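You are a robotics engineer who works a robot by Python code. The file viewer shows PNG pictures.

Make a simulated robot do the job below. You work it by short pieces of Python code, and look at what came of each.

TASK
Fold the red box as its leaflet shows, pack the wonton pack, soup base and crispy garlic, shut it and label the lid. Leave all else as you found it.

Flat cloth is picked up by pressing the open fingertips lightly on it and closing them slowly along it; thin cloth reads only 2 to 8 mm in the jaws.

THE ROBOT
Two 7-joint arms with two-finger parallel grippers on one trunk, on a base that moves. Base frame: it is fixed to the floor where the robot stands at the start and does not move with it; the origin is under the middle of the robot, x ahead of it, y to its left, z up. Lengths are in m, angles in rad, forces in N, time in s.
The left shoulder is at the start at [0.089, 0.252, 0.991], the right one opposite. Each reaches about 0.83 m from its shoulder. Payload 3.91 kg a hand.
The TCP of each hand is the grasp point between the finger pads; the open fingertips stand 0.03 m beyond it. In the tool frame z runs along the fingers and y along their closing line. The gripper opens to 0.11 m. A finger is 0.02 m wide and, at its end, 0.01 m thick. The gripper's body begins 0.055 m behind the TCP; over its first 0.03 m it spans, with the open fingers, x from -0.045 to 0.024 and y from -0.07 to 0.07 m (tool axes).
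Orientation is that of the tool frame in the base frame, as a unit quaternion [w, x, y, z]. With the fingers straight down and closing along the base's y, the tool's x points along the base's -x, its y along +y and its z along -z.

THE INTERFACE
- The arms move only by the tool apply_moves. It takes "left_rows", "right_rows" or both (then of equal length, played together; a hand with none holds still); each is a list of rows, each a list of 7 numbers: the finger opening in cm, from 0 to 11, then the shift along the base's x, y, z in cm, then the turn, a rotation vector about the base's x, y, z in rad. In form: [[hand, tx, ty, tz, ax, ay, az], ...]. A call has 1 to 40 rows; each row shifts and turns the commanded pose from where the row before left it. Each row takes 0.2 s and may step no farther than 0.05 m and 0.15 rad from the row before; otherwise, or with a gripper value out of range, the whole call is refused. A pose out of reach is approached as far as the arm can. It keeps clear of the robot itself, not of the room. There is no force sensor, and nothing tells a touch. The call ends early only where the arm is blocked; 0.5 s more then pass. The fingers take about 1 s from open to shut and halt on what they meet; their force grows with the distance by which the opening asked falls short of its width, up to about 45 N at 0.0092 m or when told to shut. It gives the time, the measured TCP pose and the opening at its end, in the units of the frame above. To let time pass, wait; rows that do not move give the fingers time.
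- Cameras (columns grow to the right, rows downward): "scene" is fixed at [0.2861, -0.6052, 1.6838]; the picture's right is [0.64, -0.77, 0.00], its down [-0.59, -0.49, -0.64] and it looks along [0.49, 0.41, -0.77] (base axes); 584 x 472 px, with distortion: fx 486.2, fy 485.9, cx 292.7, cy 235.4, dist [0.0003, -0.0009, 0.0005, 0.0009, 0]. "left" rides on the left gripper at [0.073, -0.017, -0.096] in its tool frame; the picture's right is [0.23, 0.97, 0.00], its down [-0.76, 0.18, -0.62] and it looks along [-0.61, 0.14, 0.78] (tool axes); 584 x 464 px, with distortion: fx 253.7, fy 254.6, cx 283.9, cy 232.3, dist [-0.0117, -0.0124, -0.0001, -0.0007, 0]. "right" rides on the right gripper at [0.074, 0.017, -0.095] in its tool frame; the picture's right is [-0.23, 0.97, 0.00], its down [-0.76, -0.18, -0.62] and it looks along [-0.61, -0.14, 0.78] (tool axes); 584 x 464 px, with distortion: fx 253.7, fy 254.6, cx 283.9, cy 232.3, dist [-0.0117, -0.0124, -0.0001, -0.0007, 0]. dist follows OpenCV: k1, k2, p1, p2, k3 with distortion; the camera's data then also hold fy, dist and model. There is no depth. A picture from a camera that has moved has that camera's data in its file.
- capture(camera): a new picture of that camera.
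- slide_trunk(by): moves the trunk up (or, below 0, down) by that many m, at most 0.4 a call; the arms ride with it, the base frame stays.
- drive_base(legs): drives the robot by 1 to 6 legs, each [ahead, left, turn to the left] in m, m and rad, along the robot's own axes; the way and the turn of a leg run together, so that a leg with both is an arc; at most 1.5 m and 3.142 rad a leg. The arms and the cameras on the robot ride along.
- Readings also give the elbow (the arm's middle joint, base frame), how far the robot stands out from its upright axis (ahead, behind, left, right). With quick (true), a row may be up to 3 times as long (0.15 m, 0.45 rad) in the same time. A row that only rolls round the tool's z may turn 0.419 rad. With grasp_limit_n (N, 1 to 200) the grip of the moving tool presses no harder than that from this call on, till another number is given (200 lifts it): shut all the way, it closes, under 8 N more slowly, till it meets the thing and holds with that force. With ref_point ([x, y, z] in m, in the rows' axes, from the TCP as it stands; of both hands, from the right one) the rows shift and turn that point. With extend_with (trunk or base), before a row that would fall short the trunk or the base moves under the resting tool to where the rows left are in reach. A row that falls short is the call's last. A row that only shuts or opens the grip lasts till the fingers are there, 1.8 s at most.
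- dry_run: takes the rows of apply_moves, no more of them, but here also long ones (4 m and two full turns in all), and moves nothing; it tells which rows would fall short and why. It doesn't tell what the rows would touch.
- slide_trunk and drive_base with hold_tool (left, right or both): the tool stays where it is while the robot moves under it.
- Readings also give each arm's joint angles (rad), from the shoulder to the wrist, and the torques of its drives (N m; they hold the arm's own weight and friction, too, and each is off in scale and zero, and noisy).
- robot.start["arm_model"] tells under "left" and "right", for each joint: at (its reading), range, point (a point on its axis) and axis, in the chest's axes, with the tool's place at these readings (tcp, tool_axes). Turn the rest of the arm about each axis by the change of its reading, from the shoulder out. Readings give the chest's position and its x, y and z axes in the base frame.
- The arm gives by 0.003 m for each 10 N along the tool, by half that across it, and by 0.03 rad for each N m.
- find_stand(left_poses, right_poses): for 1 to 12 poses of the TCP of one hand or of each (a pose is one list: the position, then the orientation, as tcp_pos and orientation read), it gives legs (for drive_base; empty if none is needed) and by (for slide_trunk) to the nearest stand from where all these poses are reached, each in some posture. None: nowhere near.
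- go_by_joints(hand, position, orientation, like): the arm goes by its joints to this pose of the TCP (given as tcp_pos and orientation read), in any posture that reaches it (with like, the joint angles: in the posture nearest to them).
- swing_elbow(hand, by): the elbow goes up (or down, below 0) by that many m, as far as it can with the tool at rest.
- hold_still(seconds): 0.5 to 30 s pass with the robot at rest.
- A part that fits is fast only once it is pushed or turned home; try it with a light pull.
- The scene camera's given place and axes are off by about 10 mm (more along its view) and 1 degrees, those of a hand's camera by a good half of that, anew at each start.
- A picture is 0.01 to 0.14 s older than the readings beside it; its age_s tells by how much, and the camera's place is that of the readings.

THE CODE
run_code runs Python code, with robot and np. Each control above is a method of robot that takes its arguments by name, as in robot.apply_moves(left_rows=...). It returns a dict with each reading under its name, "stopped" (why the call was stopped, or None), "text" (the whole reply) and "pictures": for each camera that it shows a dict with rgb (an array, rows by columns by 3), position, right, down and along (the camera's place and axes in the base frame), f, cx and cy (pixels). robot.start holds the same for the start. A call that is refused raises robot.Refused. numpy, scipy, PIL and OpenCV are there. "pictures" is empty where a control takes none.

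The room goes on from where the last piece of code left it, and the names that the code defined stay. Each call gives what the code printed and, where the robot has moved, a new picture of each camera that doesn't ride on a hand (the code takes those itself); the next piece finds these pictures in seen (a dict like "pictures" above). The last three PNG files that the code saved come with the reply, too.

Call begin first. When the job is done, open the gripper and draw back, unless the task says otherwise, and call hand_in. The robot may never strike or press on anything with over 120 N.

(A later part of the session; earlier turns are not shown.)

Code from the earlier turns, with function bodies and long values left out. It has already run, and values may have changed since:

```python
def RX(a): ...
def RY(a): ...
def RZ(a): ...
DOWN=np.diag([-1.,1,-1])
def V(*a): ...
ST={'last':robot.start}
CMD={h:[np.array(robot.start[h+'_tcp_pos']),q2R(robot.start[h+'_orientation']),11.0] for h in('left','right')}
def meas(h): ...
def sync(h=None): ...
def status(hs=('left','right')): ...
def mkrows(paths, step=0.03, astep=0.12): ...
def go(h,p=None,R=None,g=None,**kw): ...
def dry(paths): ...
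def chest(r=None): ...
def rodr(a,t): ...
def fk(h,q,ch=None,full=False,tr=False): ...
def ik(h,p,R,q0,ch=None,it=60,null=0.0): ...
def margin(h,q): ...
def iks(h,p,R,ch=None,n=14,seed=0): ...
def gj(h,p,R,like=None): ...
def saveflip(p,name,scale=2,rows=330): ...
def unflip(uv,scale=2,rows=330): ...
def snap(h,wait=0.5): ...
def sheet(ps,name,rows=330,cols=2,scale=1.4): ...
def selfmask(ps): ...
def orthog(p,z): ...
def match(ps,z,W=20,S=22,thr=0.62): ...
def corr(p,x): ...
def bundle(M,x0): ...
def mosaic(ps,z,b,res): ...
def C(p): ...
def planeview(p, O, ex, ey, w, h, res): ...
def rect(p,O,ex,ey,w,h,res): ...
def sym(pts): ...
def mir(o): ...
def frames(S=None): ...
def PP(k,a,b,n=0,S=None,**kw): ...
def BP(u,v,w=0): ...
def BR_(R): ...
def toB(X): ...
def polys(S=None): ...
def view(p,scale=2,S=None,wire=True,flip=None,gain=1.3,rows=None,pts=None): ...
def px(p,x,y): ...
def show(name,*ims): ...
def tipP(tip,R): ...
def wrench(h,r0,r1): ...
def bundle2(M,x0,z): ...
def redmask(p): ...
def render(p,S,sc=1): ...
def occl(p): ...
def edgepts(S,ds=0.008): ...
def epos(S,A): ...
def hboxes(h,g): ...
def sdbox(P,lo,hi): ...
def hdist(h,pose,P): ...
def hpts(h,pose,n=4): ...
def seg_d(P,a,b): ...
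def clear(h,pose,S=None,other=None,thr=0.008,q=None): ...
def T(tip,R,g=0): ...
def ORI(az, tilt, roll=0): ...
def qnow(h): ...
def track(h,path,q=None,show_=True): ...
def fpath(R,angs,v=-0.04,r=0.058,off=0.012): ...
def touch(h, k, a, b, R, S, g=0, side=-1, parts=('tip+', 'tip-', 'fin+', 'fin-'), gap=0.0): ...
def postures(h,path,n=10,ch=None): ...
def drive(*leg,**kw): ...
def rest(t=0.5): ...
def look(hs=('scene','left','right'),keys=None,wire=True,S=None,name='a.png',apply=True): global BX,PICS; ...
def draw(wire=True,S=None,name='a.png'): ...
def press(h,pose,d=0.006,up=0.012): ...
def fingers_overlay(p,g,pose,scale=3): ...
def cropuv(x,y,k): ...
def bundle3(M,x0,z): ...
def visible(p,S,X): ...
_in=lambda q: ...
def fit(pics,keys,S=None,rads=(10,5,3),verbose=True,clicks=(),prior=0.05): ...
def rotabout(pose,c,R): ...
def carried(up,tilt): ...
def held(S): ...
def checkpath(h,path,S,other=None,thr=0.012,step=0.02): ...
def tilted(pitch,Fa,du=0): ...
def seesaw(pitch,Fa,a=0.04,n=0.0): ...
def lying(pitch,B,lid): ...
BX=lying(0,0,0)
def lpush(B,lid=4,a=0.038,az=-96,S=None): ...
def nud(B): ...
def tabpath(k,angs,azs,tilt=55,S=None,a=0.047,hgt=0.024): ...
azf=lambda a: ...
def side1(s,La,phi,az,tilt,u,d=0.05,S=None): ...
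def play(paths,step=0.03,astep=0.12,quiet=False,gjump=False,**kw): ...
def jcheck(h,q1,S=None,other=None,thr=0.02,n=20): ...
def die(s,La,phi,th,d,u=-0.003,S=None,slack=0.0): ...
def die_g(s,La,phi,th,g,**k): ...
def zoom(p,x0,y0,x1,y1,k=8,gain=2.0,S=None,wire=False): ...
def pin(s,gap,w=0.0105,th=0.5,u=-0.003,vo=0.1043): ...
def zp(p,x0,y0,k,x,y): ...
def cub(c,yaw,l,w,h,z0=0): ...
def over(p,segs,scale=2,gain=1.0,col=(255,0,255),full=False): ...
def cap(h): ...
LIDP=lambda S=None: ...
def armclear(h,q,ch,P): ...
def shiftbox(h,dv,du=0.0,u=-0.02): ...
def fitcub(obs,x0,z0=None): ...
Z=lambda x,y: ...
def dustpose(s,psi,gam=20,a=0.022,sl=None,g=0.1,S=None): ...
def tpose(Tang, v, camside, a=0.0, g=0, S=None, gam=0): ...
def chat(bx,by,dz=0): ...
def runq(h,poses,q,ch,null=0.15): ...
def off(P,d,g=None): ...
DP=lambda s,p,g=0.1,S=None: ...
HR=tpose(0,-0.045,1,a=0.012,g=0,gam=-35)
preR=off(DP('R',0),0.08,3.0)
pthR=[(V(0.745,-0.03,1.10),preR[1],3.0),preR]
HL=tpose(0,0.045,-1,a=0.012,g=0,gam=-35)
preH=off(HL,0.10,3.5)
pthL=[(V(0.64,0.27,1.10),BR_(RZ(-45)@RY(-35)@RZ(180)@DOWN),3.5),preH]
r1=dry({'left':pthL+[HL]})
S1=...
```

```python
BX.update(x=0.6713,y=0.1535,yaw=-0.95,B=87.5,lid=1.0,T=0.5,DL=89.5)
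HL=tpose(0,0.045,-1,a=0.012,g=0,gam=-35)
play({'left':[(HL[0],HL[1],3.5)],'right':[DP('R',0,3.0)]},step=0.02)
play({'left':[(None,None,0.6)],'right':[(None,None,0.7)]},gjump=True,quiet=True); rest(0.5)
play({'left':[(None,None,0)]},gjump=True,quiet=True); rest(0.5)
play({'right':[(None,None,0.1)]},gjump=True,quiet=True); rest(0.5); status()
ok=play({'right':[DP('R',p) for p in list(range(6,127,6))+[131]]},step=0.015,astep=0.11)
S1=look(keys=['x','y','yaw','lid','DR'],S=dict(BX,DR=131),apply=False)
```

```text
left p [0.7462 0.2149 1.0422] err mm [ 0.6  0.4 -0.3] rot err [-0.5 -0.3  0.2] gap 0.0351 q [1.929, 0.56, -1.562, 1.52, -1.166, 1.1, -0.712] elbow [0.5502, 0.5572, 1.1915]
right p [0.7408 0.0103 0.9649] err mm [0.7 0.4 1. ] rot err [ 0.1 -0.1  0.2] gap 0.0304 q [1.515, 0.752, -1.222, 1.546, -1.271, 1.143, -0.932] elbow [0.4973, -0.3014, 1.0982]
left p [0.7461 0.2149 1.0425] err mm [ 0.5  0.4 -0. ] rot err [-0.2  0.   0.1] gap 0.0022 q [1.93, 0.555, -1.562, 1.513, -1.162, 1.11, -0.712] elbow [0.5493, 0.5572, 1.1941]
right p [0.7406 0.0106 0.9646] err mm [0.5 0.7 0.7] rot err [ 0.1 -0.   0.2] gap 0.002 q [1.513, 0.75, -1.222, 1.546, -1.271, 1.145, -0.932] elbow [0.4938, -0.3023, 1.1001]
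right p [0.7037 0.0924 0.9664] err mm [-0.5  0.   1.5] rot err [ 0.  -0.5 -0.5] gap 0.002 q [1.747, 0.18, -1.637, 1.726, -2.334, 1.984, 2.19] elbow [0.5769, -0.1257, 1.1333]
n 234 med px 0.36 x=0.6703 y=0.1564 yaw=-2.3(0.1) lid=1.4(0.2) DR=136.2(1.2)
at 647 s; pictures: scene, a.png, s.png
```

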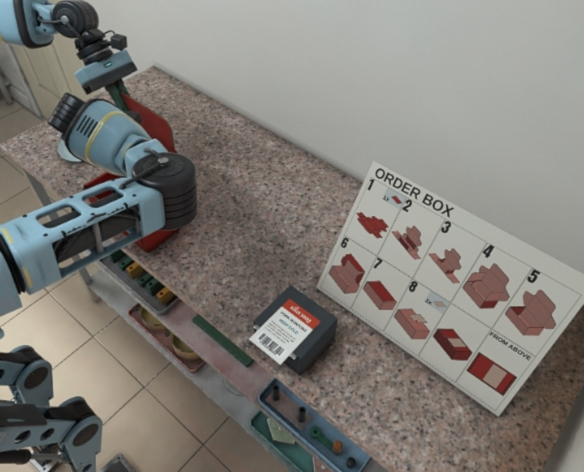

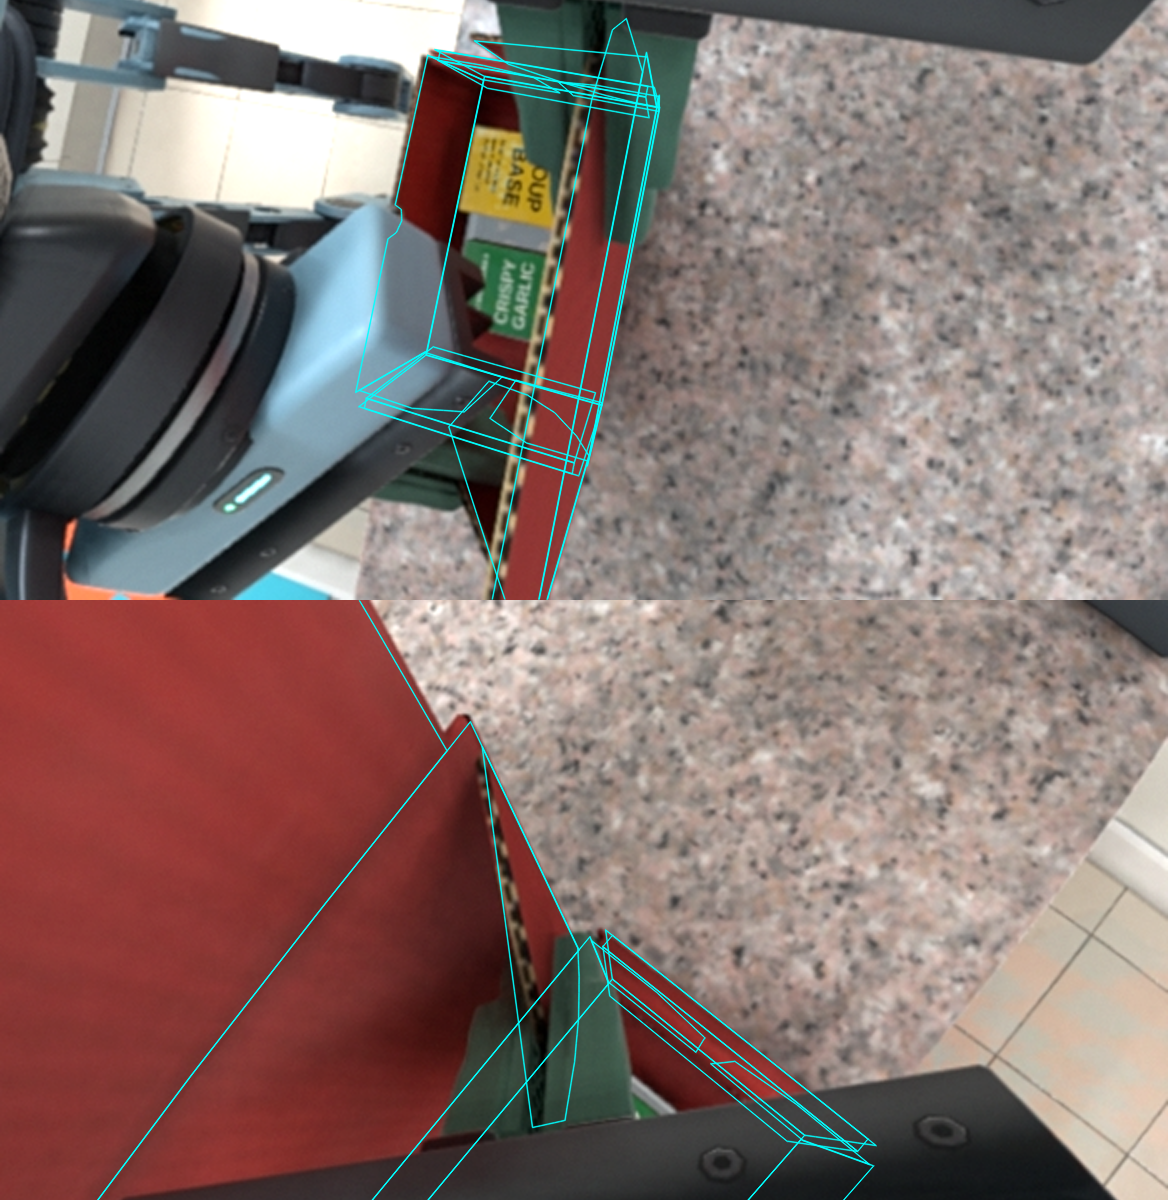

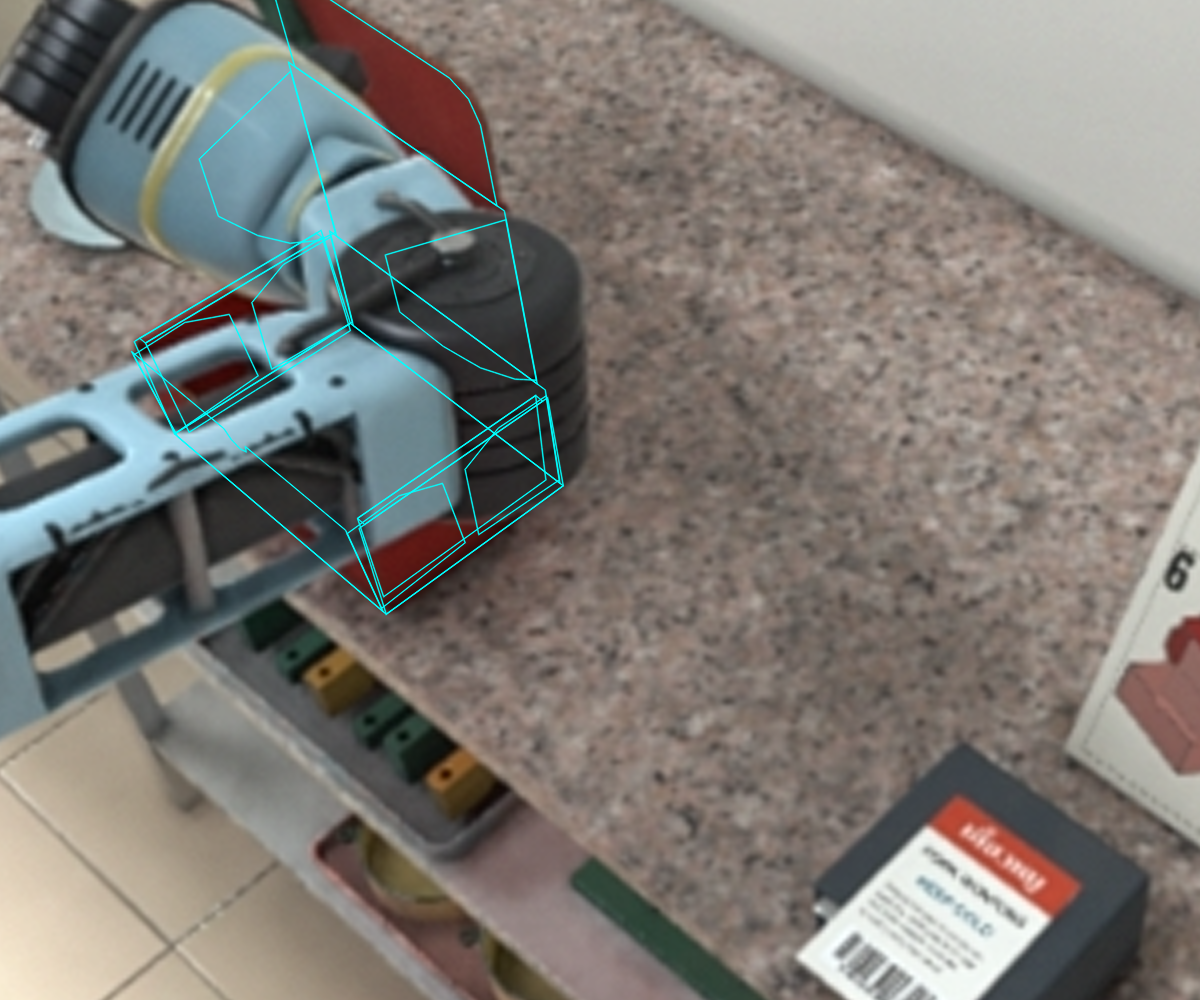

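```python
play({'right':[DP('R',p) for p in (125,119,113,107,101,96)]},step=0.015,astep=0.11,quiet=True)
play({'right':[(None,None,1.2)]},gjump=True,quiet=True); rest(0.5); play({'right':[(None,None,3.0)]},gjump=True,quiet=True)
play({'right':[off(DP('R',92),0.05,3.0)]})
S1=look(keys=['x','y','yaw','lid','DR','DL'],S=dict(BX,DR=90),apply=False)
```

```text
right p [0.6582 0.0661 1.002 ] err mm [-0.3  2.5 -0.7] rot err [ 0.  -0.3  0.1] gap 0.0302 q [1.99, 0.501, -1.808, 2.253, -2.37, 1.576, 1.871] elbow [0.5545, -0.2296, 1.2048]
n 230 med px 0.45 x=0.6722 y=0.1553 yaw=-2.1(0.2) lid=1.3(0.2) DR=90.0(0.5) DL=100.0(2.7)
at 652 s; pictures: scene, a.png, s.png
```

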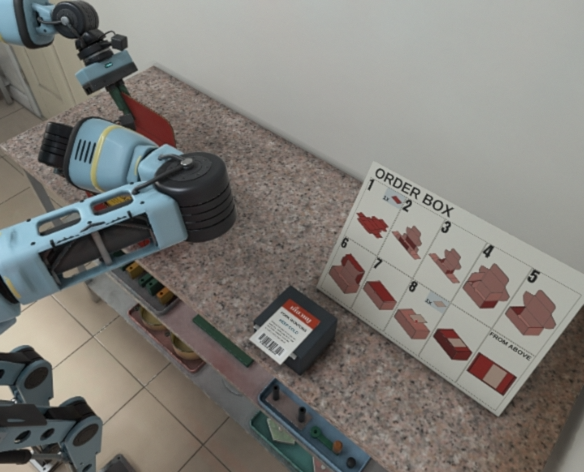

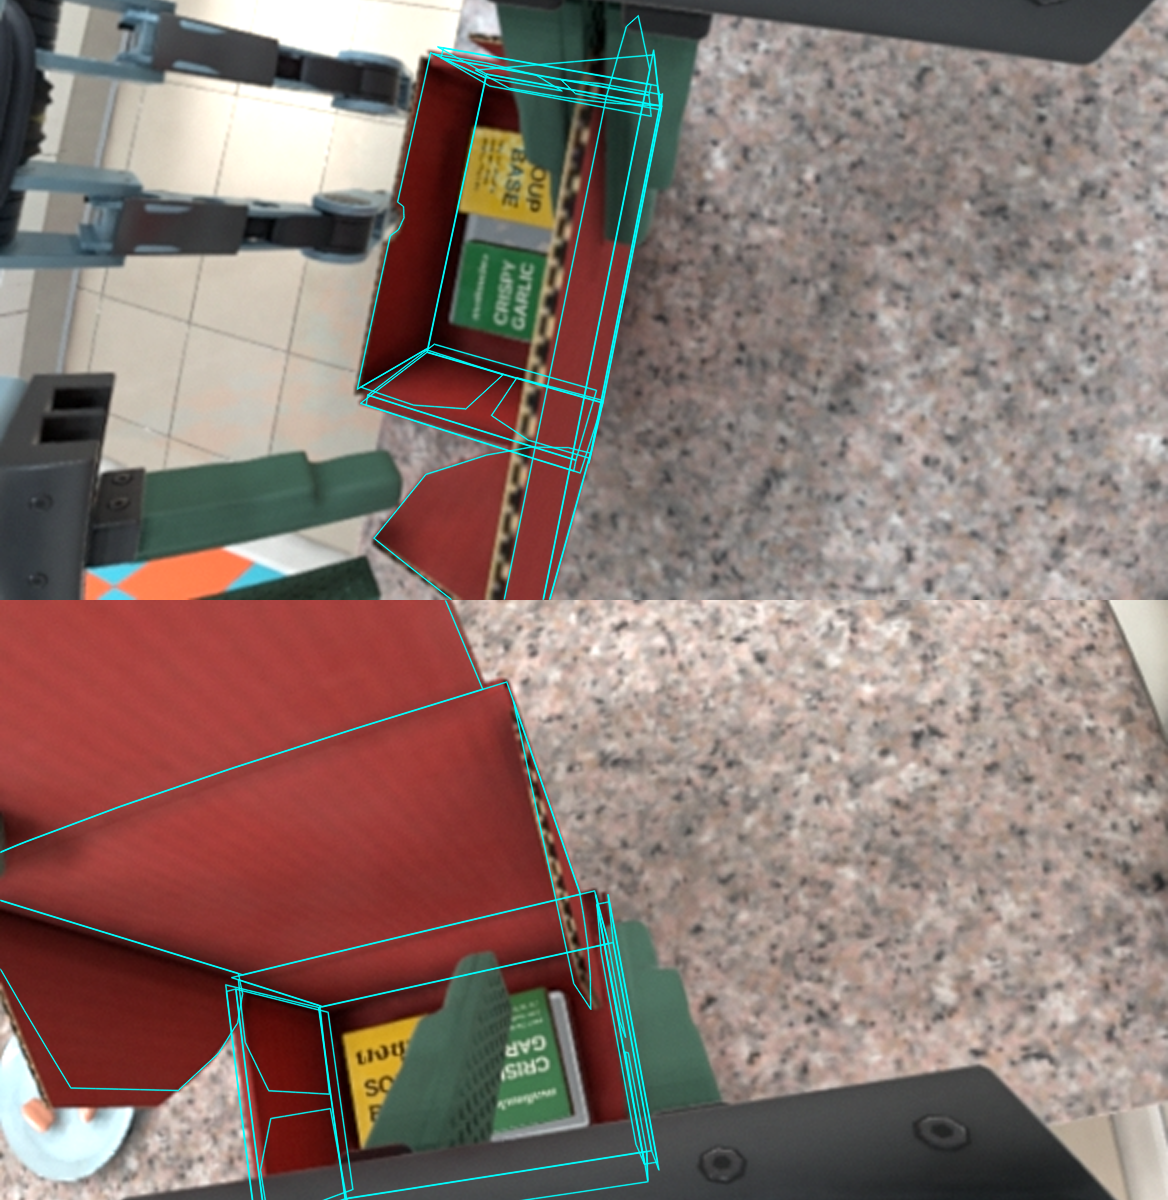

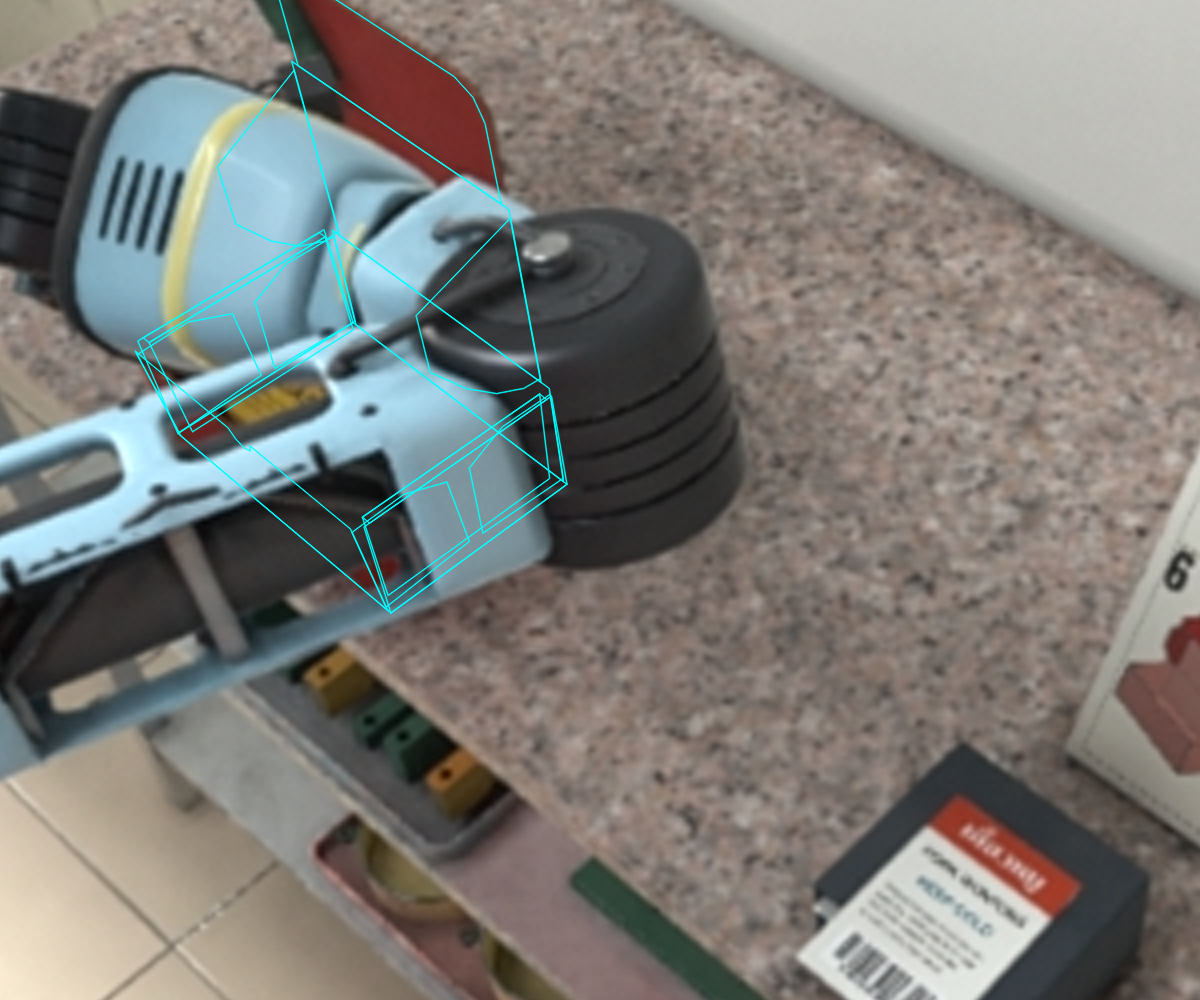

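```python
BX.update(x=0.6715,y=0.1545,yaw=-1.9,lid=1.3,DR=90,DL=88.5)
def striphold(s,u=-0.02,th=32,S=None):
    sg=1 if s=='R' else -1; R=BR_(RX(sg*th)@DOWN); S=S or BX
    E=PP(s,0.0785,sg*u,-0.0008,S=S)
    return T(E,R,0)
SH=striphold('R'); print(toB(SH[0]+0.03*SH[1][:,2]))
for a in (88,60,40,20,0): print(a,{k:v for k,v in clear('right',SH,dict(BX,lid=180-a-BX['B'],T=70 if a>30 else 95),thr=0.012).items() if k.split('/')[1] in('lid','T','DR')})
ch=chest()
for gam in (-20,-35,-50,-65):
    ps=[tpose(t,0.02 if gam>-45 else 0.0,-1,a=0.014+(0.01 if gam<-45 else 0),g=0.1,gam=gam) for t in range(0,101,5)]
    q0,e=ik('left',ps[0][0],ps[0][1],qnow('left'),ch,it=60,null=0.1); w,em,qs=runq('left',ps,q0,ch)
    print(gam,'m %.2f e %.4f'%(w,em),np.round(qs[10],2),np.round(qs[15],2),np.round(qs[-1],2),{k:v for k,v in clear('left',ps[-1],dict(BX,T=100),SH,thr=0.012).items() if not(k[:3] in('tip','fin') and k.endswith('/T'))})
```

```text
[-0.02   -0.1068  0.0796]
88 {'body/DR': 10.6}
60 {'body/lid': 9.9, 'tip+/DR': 6.1, 'body/DR': 9.4}
40 {'tip+/DR': 4.1}
20 {'tip+/DR': 4.0}
0 {'tip+/lid': 6.9, 'tip+/DR': 6.9}
-20 m 0.02 e 0.1271 [ 1.82  0.56 -1.59  2.12 -2.54  1.18 -0.01] [ 2.19  0.34 -2.28  2.23 -2.84  1.33  0.7 ] [ 2.37 -0.38 -2.55  2.1  -2.84  1.81  1.47] {'tip+/lid': 7.6, 'tip-/lid': 9.4, 'sbox/DL': 7.8}
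-35 m 0.04 e 0.0001 [ 1.51  0.68 -1.28  2.1  -2.46  0.93 -0.37] [ 0.64  0.24 -0.53  2.17 -2.82  0.92 -1.3 ] [ 0.4   0.06 -0.38  2.04 -2.45  0.42 -2.2 ] {'tip+/lid': 5.1, 'tip-/lid': 7.0, 'body/DL': -1.6, 'sbox/DL': -3.4, 'body/T': 6.9, 'sbox/T': 10.4}
-50 m 0.43 e 0.0001 [ 1.39  0.69 -1.18  2.03 -2.19  0.66 -0.69] [ 0.77  0.43 -0.63  2.08 -2.41  0.7  -1.4 ] [ 0.66  0.43 -0.66  1.97 -2.16  0.26 -2.1 ] {'body/DL': -5.8, 'sbox/DL': -8.6, 'body/T': -4.7, 'sbox/T': -0.6}
-65 m 0.26 e 0.0001 [ 1.35  0.71 -1.16  1.88 -1.49  0.46 -1.4 ] [ 1.2   0.72 -1.13  1.91 -1.52  0.25 -1.89] [ 0.71  0.39 -0.54  1.84 -1.46  0.59 -2.74] {'tip+/lid': 11.8, 'fin+/DL': 11.3, 'body/DL': -22.5, 'sbox/DL': -4.2, 'body/T': -7.0, 'sbox/T': 1.8}
at 652 s; pictures: none, as the robot has not moved
```

```python
for gam in (-30,-38,-45):
  for v,a in ((0.045,0.03),(0.02,0.032),(0.0,0.032),(-0.02,0.03),(-0.035,0.03)):
    ps=[tpose(t,v,-1,a=a,g=0.1,gam=gam) for t in range(0,101,5)]
    q0,e=ik('left',ps[0][0],ps[0][1],qnow('left'),ch,it=60,null=0.1); w,em,qs=runq('left',ps,q0,ch)
    c={}
    for t in (80,90,100):
        for k,val in clear('left',ps[t//5],dict(BX,T=t),SH,thr=0.015).items():
            if not(k[:3] in('tip','fin') and k.endswith('/T')): c[k]=min(val,c.get(k,99))
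    print(gam,v,a,'m %.2f e %.4f'%(w,em),np.round(qs[-1],2),c)
```

```text
-30 0.045 0.03 m 0.02 e 0.0272 [ 0.28  0.   -0.31  2.11 -2.49  0.42 -2.24] {'fin+/DL': 10.6}
-30 0.02 0.032 m 0.02 e 0.0523 [ 0.28 -0.07 -0.35  2.09 -2.55  0.42 -2.26] {'sbox/DL': 14.2}
-30 0.0 0.032 m 0.02 e 0.0772 [ 0.27 -0.12 -0.37  2.07 -2.59  0.41 -2.28] {}
-30 -0.02 0.03 m 0.02 e 0.1118 [ 0.28 -0.17 -0.4   2.03 -2.63  0.4  -2.3 ] {'sbox/T': 11.4}
-30 -0.035 0.03 m 0.02 e 0.1421 [ 0.27 -0.21 -0.41  2.01 -2.66  0.39 -2.31] {'sbox/T': 11.4}
-38 0.045 0.03 m 0.18 e 0.0001 [ 0.39  0.22 -0.39  2.09 -2.33  0.38 -2.18] {'fin+/DL': 2.8}
-38 0.02 0.032 m 0.10 e 0.0001 [ 0.38  0.14 -0.41  2.07 -2.4   0.41 -2.19] {'sbox/DL': 8.7, 'body/DL': 4.8}
-38 0.0 0.032 m 0.05 e 0.0001 [ 0.38  0.07 -0.43  2.05 -2.45  0.42 -2.21] {'body/T': 11.9, 'sbox/T': 10.8, 'sbox/DL': 3.6}
-38 -0.02 0.03 m 0.02 e 0.0066 [ 0.38  0.01 -0.44  2.03 -2.49  0.42 -2.22] {'body/T': 9.4, 'sbox/T': 0.2}
-38 -0.035 0.03 m 0.02 e 0.0188 [ 0.38 -0.03 -0.46  2.01 -2.52  0.42 -2.23] {'body/T': 9.4, 'sbox/T': 0.1}
-45 0.045 0.03 m 0.33 e 0.0001 [ 0.53  0.45 -0.53  2.05 -2.16  0.27 -2.12] {'fin+/DL': 0.5, 'body/DL': 14.4}
-45 0.02 0.032 m 0.33 e 0.0001 [ 0.51  0.34 -0.52  2.04 -2.24  0.33 -2.14] {'body/DL': -1.5, 'sbox/DL': 5.3, 'fin+/DL': 13.2}
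-45 0.0 0.032 m 0.27 e 0.0001 [ 0.5   0.27 -0.52  2.03 -2.29  0.36 -2.15] {'sbox/DL': -7.0, 'body/T': 6.0, 'sbox/T': 6.1, 'body/DL': 8.1}
-45 -0.02 0.03 m 0.22 e 0.0001 [ 0.5   0.2  -0.53  2.   -2.34  0.38 -2.16] {'body/T': 0.7, 'sbox/T': -6.5, 'sbox/DL': 4.9}
-45 -0.035 0.03 m 0.18 e 0.0001 [ 0.5   0.15 -0.54  1.98 -2.38  0.4  -2.16] {'body/T': 0.7, 'sbox/T': -8.7}
at 652 s; pictures: none, as the robot has not moved
```

```python
def tside(Tang,a=0.05,v=0.066,g=0,S=None,dl=0):
    S=dict(S or BX,T=Tang); o,Rk=frames(S)['T']; ea=Rk[:,0]; ev=Rk[:,1]
    z=-ev; x=-ea; R=np.c_[x,np.cross(z,x),z]
    return T(o+a*ea+v*ev,R,g)
print(frames()['T'][1][:,1])
ps=[tside(t) for t in range(0,101,5)]
res=postures('left',ps,n=14)
for t in (0,50,90,95,100): print(t,{k:v for k,v in clear('left',tside(t,g=0.22),dict(BX,T=t),SH,thr=0.015).items() if not(k[:3] in('tip','fin') and k.endswith('/T'))})
for bx,by in ((0.14,0.157),(0.14,0.22),(0.11,0.2)):
  for gam,v,a in ((-30,0.03,0.032),(-34,0.035,0.032)):
    rb=ST['last']['robot x, y, heading']; chx=(ch[0]+V(bx-rb[0],by-rb[1],0),ch[1])
    ps2=[tpose(t,v,-1,a=a,g=0.1,gam=gam) for t in range(0,101,5)]
    q0,e=ik('left',ps2[0][0],ps2[0][1],qnow('left'),chx,it=60,null=0.1); w,em,qs=runq('left',ps2,q0,chx); print(bx,by,gam,'m %.2f e %.4f'%(w,em),np.round(qs[0],2),np.round(qs[15],2),np.round(qs[-1],2))
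```

```text
[0.0332 0.9995 0.    ]
   m 0.89 [ 1.61  0.74 -1.49  1.44 -0.09  0.91  1.38] elb [0.5  0.61 1.11] end [ 1.12  0.73 -0.96  1.59 -0.57  0.93 -0.15]
   m 0.89 [ 1.3   0.66 -0.98  1.44 -0.56  0.99  1.7 ] elb [0.49 0.59 1.04] end [ 0.97  0.62 -0.7   1.59 -0.82  1.04  0.01]
   m 0.10 [ 1.    0.3  -0.29  1.44  1.93 -1.37 -1.12] elb [0.47 0.5  0.96] end [ 0.77  0.22 -0.14  1.59  1.81 -1.46 -2.9 ]
0 {}
50 {}
90 {'tip-/DL': 7.4, 'fin-/DL': 3.5}
95 {'tip-/DL': 3.9, 'fin-/DL': 0.9}
100 {'tip+/DL': 12.2, 'tip-/DL': 0.3, 'fin+/DL': 12.2, 'fin-/DL': 0.3}
0.14 0.157 -30 m 0.02 e 0.0180 [ 1.95  0.33 -1.48  1.11 -1.2   1.32 -0.85] [ 0.77  0.26 -0.57  2.06 -2.84  0.91 -1.18] [ 0.47 -0.01 -0.33  1.91 -2.49  0.38 -2.21]
0.14 0.157 -34 m 0.10 e 0.0001 [ 1.92  0.37 -1.45  1.13 -1.17  1.29 -0.88] [ 0.8   0.34 -0.59  2.04 -2.77  0.84 -1.19] [ 0.52  0.12 -0.38  1.9  -2.39  0.36 -2.17]
0.14 0.22 -30 m 0.02 e 0.0807 [ 1.95  0.16 -1.48  0.99 -1.22  1.3  -0.81] [ 0.94  0.26 -0.83  1.98 -2.84  0.93 -0.87] [ 0.47 -0.18 -0.37  1.82 -2.61  0.36 -2.25]
0.14 0.22 -34 m 0.02 e 0.0253 [ 1.92  0.21 -1.46  1.03 -1.19  1.26 -0.83] [ 0.82  0.16 -0.65  1.96 -2.84  0.88 -1.19] [ 0.52 -0.07 -0.41  1.82 -2.53  0.37 -2.21]
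0.11 0.2 -30 m 0.02 e 0.0432 [ 1.95  0.11 -1.48  0.78 -1.18  1.36 -0.96] [ 0.91  0.22 -0.7   1.89 -2.84  0.87 -1.05] [ 0.56 -0.11 -0.36  1.75 -2.55  0.34 -2.22]
0.11 0.2 -34 m 0.03 e 0.0001 [ 1.93  0.16 -1.46  0.82 -1.15  1.32 -0.98] [ 0.92  0.27 -0.7   1.88 -2.84  0.8  -1.11] [ 0.62  0.01 -0.42  1.75 -2.45  0.33 -2.18]
at 652 s; pictures: none, as the robot has not moved
```

```python
play({'left':[(None,None,3.5)]},gjump=True,quiet=True); rest(0.5)
play({'left':[off(HL,0.10,3.5)]},quiet=True)
R0=CMD['right'][1]
pthR=[off(DP('R',92),0.08,3.0),(V(0.61,-0.03,1.01),BR_(RZ(50)@RY(-30)@RZ(180)@DOWN),0),(V(0.62,-0.04,0.99),BR_(RX(25)@RZ(-90)@DOWN),0),(V(0.635,-0.02,0.97),SH[1],0),(SH[0]+V(0,-0.008,0.03),SH[1],0)]
checkpath('right',pthR,BX,CMD['left'],thr=0.02); track('right',pthR); r1=dry({'right':pthR})
preT=off(tside(0),0.07,3.0); Rup=preT[1]@RZ(180)
for sgn in (1,-1):
    pthL=[(preT[0]+V(0,0.04,0.05),Rup,3.0),(preT[0]+V(0,0.04,0.04),Rup@RZ(sgn*90),3.0),(preT[0]+V(0,0.04,0.02),Rup@RZ(sgn*179),3.0),preT]
    print(sgn); checkpath('left',pthL,BX,CMD['right'],thr=0.02); track('left',pthL)
```

```text
right 28 steps; nearest: {'tip+/DR': (17.6, 0)}
right track: min margin 0.08 err 0.0001 [ 1.55  0.87 -1.4   1.97 -1.56  1.06 -2.11]
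every row is in reach
1
left 32 steps; nearest: {}
left track: min margin 0.02 err 0.3696 [ 1.01  0.05  0.25  1.39 -1.55  1.85 -2.98]
-1
left 32 steps; nearest: {}
left track: min margin 0.80 err 0.0000 [ 1.58  0.85 -1.44  1.38 -0.1   1.07  1.39]
at 654 s; pictures: scene
```

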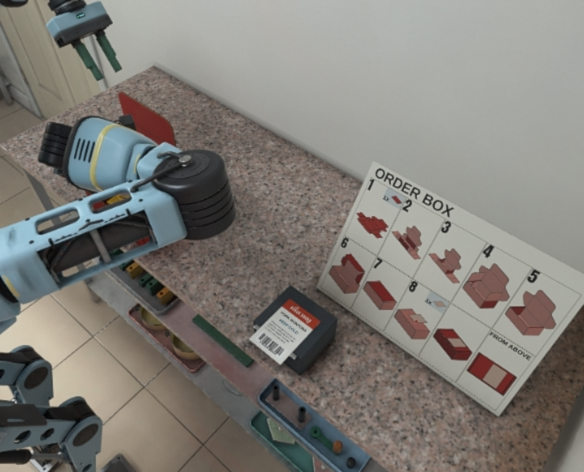

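```python
play({'right':pthR},astep=0.14); 
r=dry({'left':pthL+[tside(0)]+[tside(t) for t in range(20,101,20)]})
play({'left':pthL},astep=0.14)
S1=look(keys=['x','y','yaw','B','lid','T','R','F'],apply=False)
```

```text
right p [0.6488 0.0264 0.9339] err mm [ 1.4  1.9 -1.5] rot err [-0.1  0.3  0.1] gap 0.0 q [1.895, 0.853, -1.824, 1.96, -1.401, 0.829, -2.133] elbow [0.492, -0.3275, 1.176]
every row is in reach
left p [0.7488 0.3167 1.0561] err mm [-0.9 -1.3  0.1] rot err [0.3 0.2 0. ] gap 0.0302 q [1.773, 0.843, -1.756, 1.382, 0.126, 1.072, 1.243] elbow [0.4907, 0.6381, 1.152]
n 300 med px 0.23 x=0.6727 y=0.1513 yaw=-1.0(0.1) B=86.7(0.8) lid=3.3(1.3) T=-1.3(0.9) R=92.9(1.8) F=88.4(0.4)
at 668 s; pictures: scene, a.png, s.png
```

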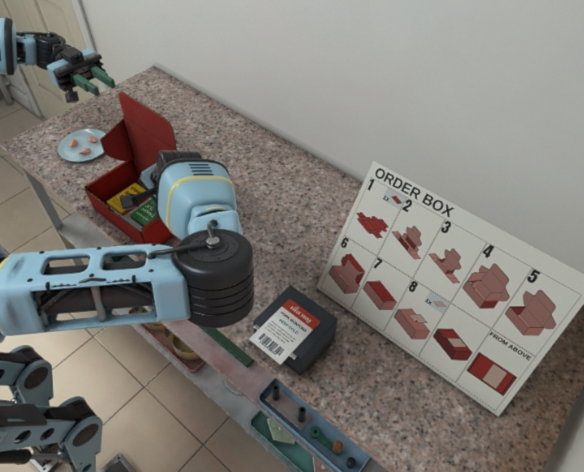

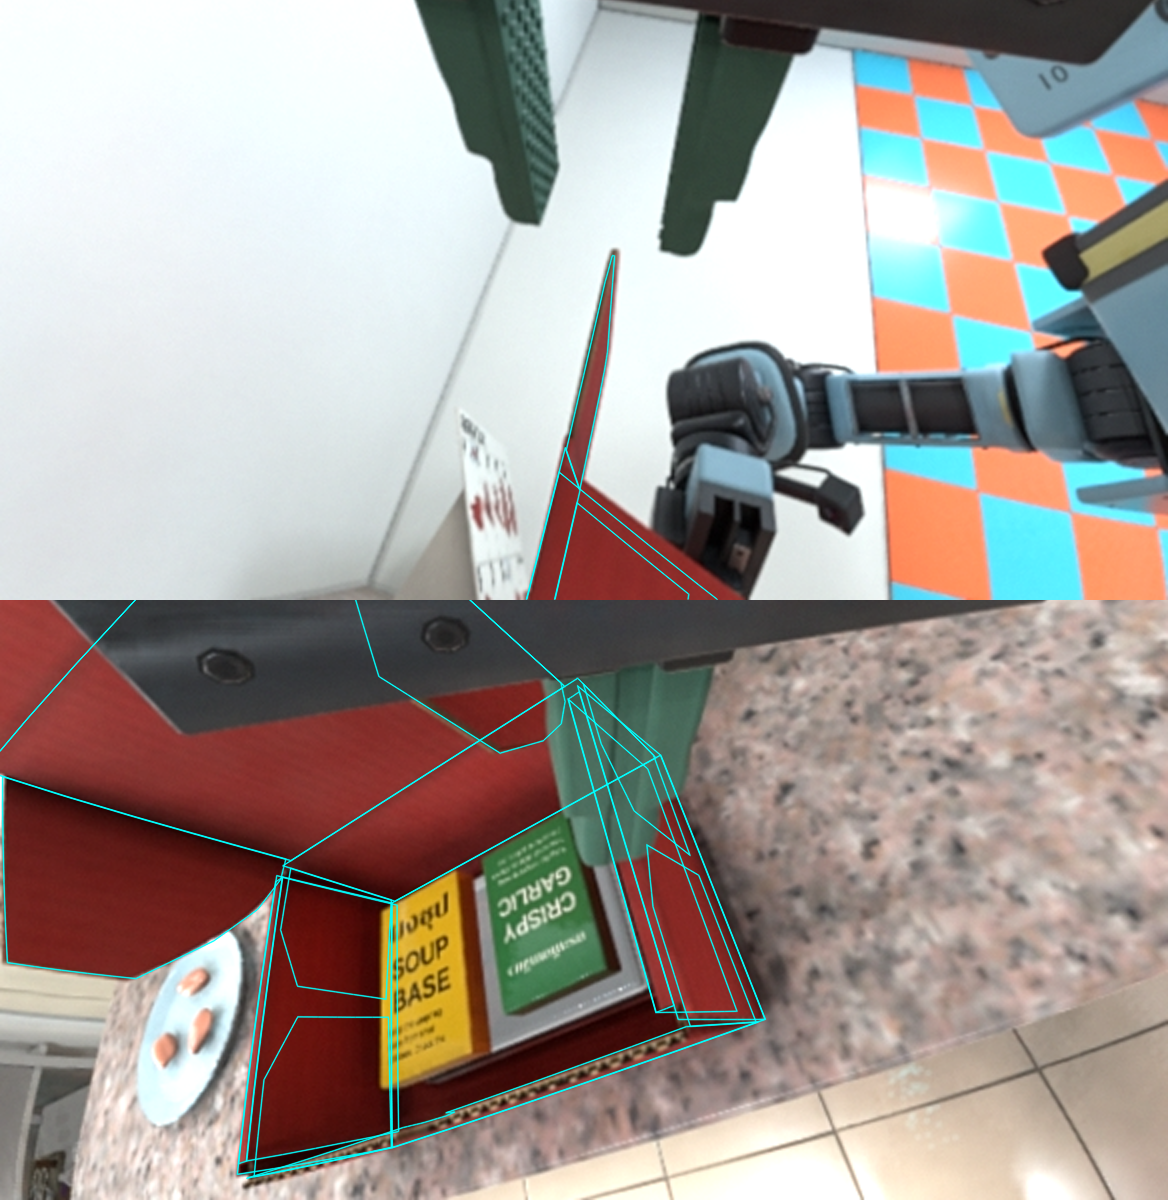

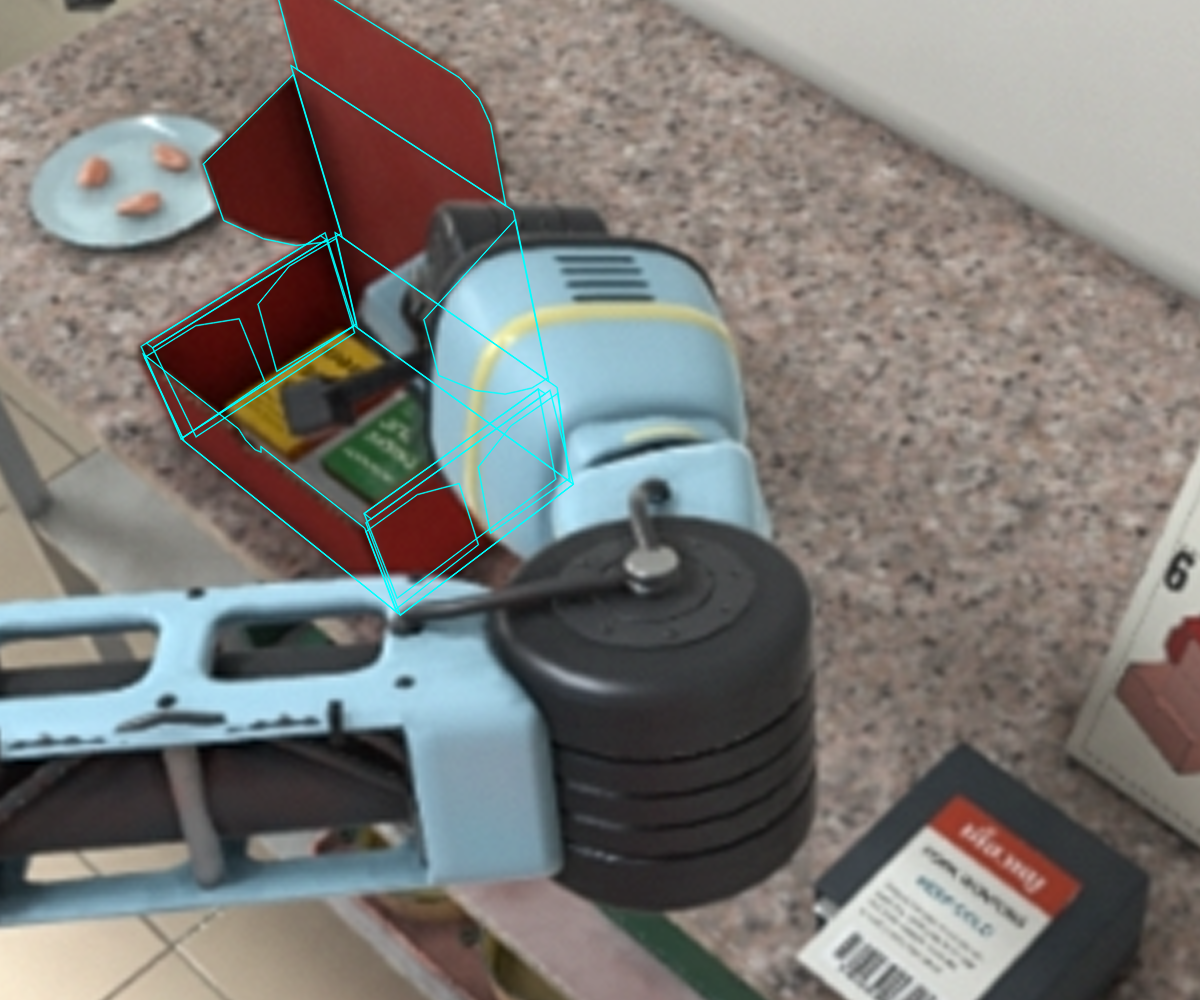

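```python
BX.update(x=0.672,y=0.153,yaw=-1.4,B=87.2,lid=2.3,T=-0.5,F=86.5)
SH=striphold('R')
play({'right':[(SH[0]+V(0,-0.001,0.008),SH[1],0)]},step=0.01); rest()
pr=cap('right'); PR1=pr
show('b.png',zoom(pr,460,60,860,520,k=5,gain=2.0,S=BX,wire=True)); show('c.png',zoom(pr,460,60,860,520,k=5,gain=2.0))
```

```text
right p [0.6488 0.032  0.9134] err mm [-0.2  2.2  0. ] rot err [-0.1  0.2  0.2] gap 0.0 q [1.841, 0.824, -1.838, 1.922, -1.428, 0.794, -2.155] elbow [0.4945, -0.3235, 1.1653]
at 669 s; pictures: scene, b.png, c.png
```

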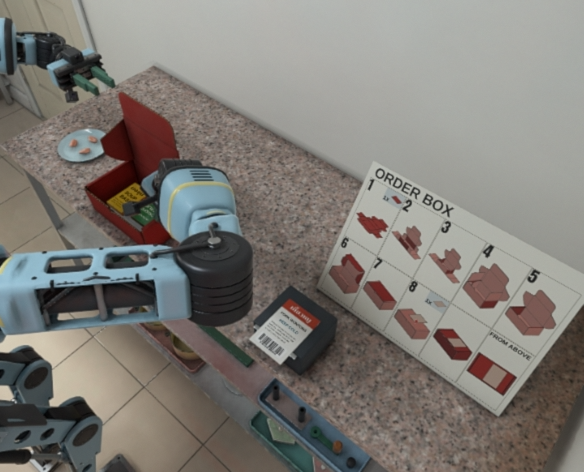

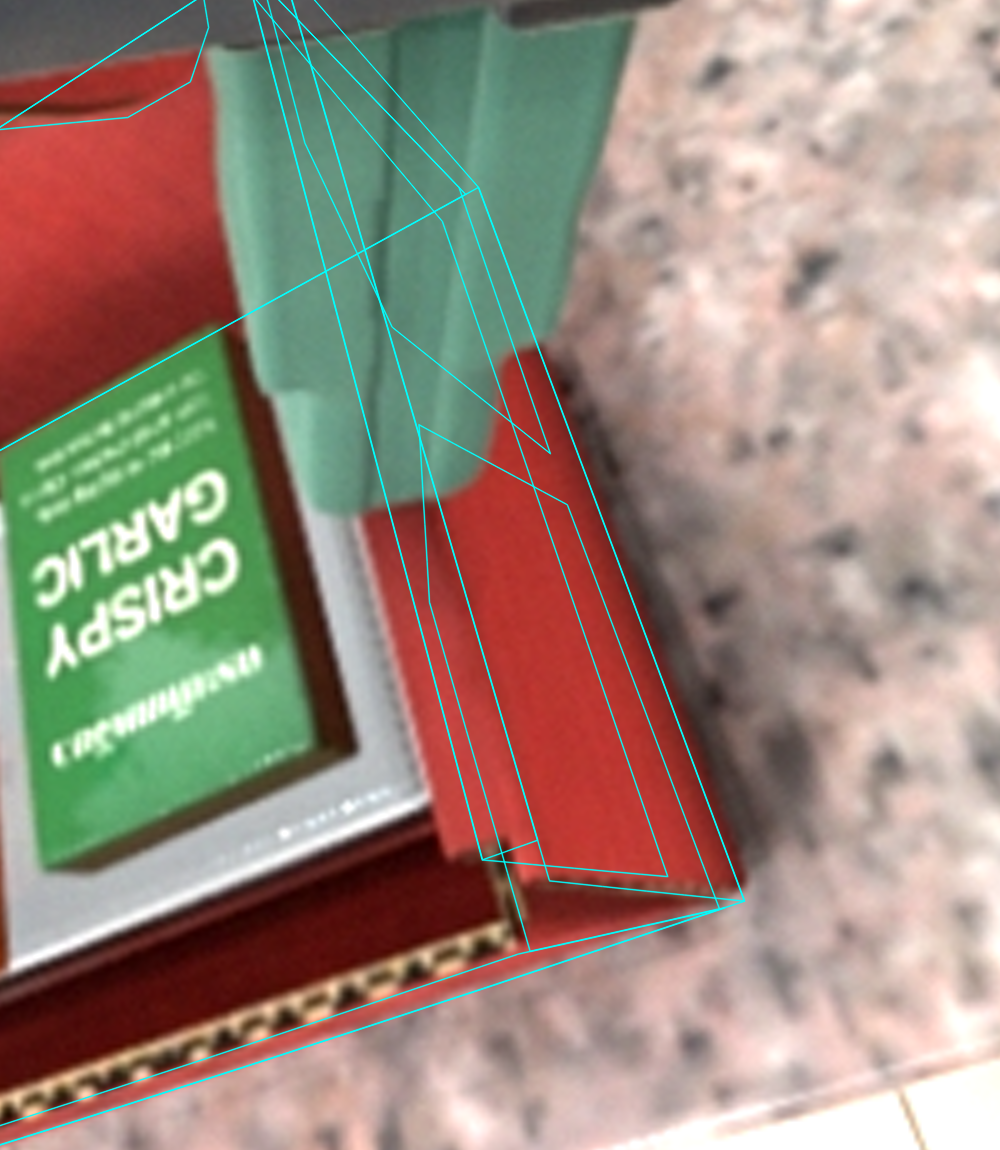

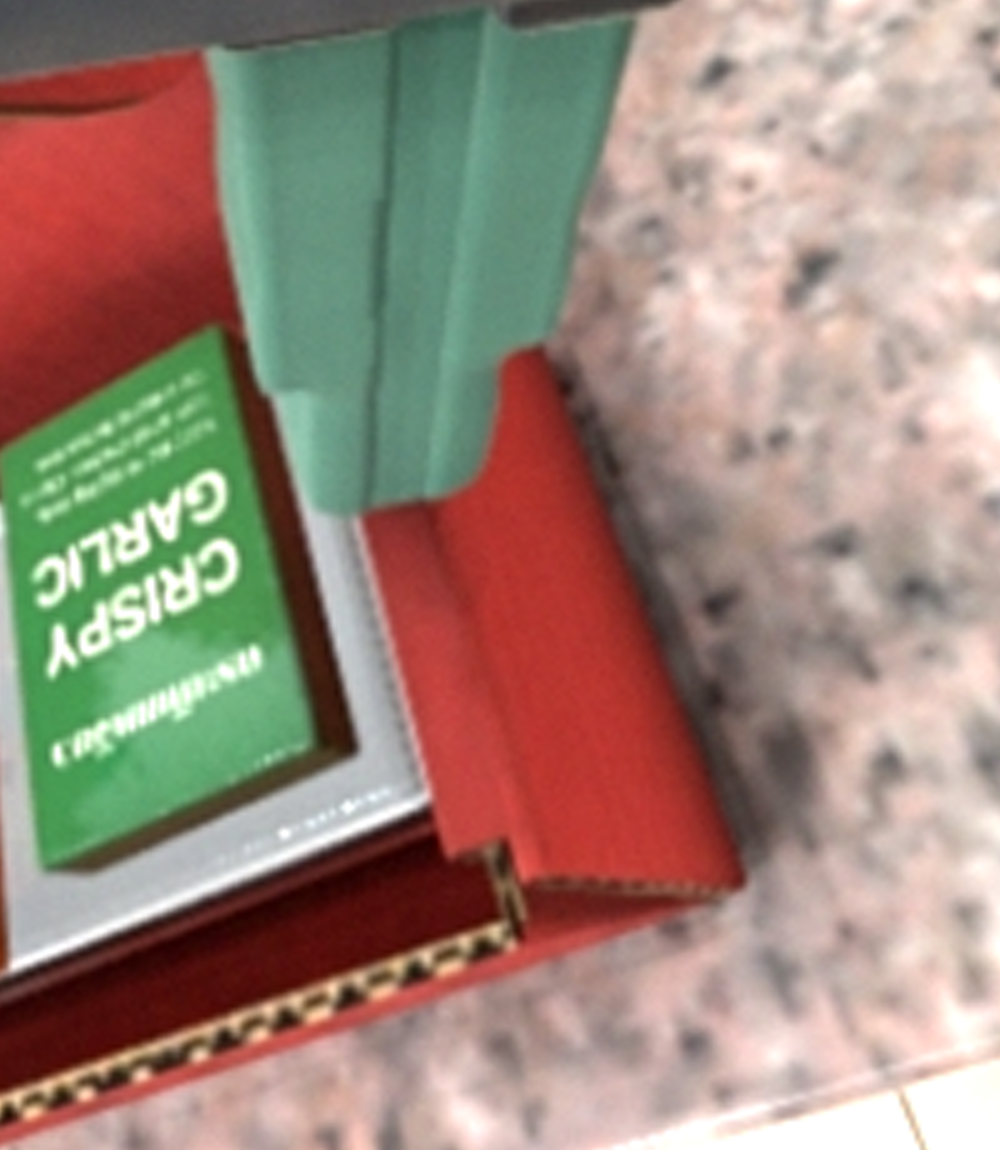

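```python
r0=rest()
play({'right':[(SH[0]+V(0,0.0005,-0.0045),SH[1],0)]},step=0.004); r1=rest(); print(wrench('right',r0,r1))
pr=cap('right'); show('c.png',zoom(pr,460,60,860,520,k=5,gain=2.0))
```

```text
right p [0.6487 0.0332 0.9042] err mm [-0.3  1.9  3.3] rot err [0.3 0.  0.1] gap 0.0 q [1.82, 0.817, -1.84, 1.908, -1.438, 0.777, -2.162] elbow [0.4961, -0.3163, 1.1608]
[  1.2457   1.8191 -10.0753]
at 672 s; pictures: scene, c.png
```

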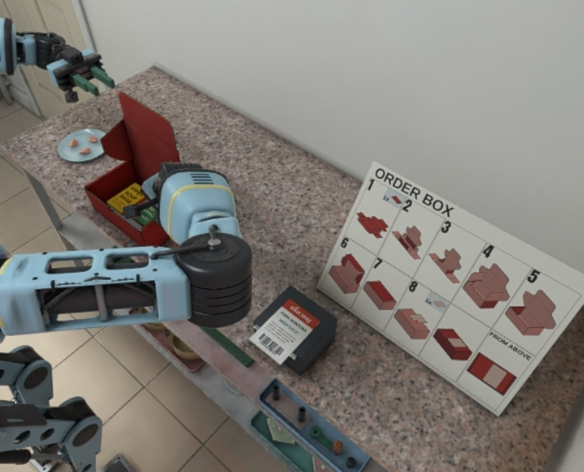

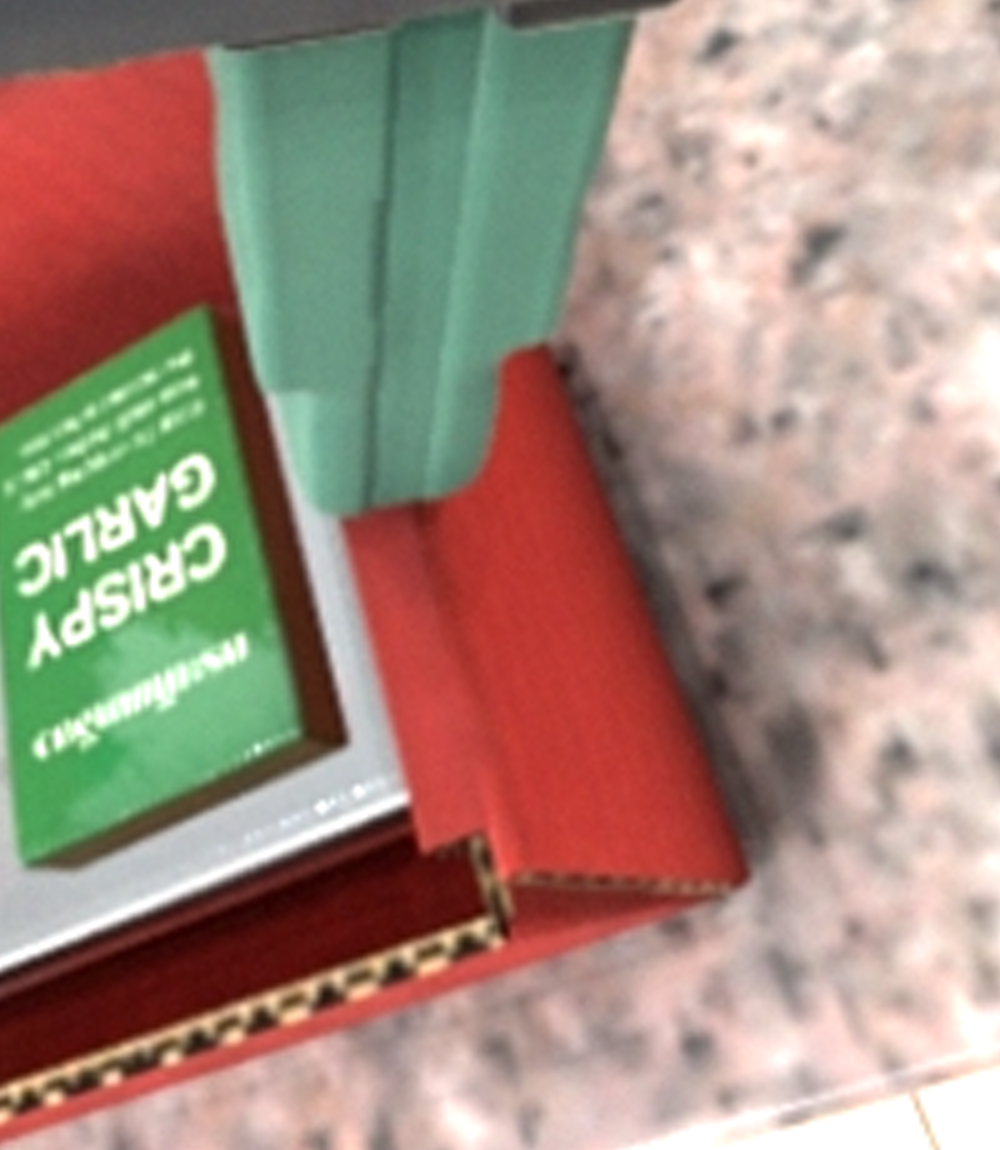

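```python
play({'right':[(SH[0]+V(0,0.0005,-0.0065),SH[1],0)]},step=0.004)
BX.update(x=0.6725,y=0.153,yaw=-1.2,B=87.0,lid=2.7,T=-0.8)
play({'left':[tside(0,g=3.0)]},step=0.015)
play({'left':[(None,None,0.7)]},gjump=True,quiet=True); rest(0.5)
play({'left':[(None,None,0)]},gjump=True,quiet=True); rest(0.5)
play({'left':[tside(t) for t in range(5,51,5)]},step=0.015,astep=0.1)
S1=look(keys=['x','y','yaw','B','lid','T'],S=dict(BX,T=50),apply=False)
```

```text
right p [0.6487 0.0332 0.9041] err mm [-0.3  1.9  5.2] rot err [0.4 0.2 0. ] gap 0.0 q [1.819, 0.817, -1.838, 1.908, -1.436, 0.777, -2.166] elbow [0.4961, -0.3163, 1.1608]
left p [0.746  0.2473 1.0558] err mm [ 0.9 -0.2 -0.2] rot err [ 0.3  0.1 -0.1] gap 0.0302 q [1.777, 0.747, -1.752, 1.459, 0.157, 0.892, 1.203] elbow [0.5149, 0.6112, 1.1481]
left p [0.7073 0.2483 1.0389] err mm [ 0.6 -0.   0.6] rot err [0.5 0.  0.2] gap 0.0019 q [1.585, 0.834, -1.541, 1.62, -0.045, 0.799, 0.417] elbow [0.4855, 0.6336, 1.1115]
n 352 med px 0.39 x=0.6734 y=0.1528 yaw=-1.4(0.1) B=85.7(0.8) lid=6.0(1.3) T=45.1(0.7)
at 679 s; pictures: scene, a.png, s.png
```

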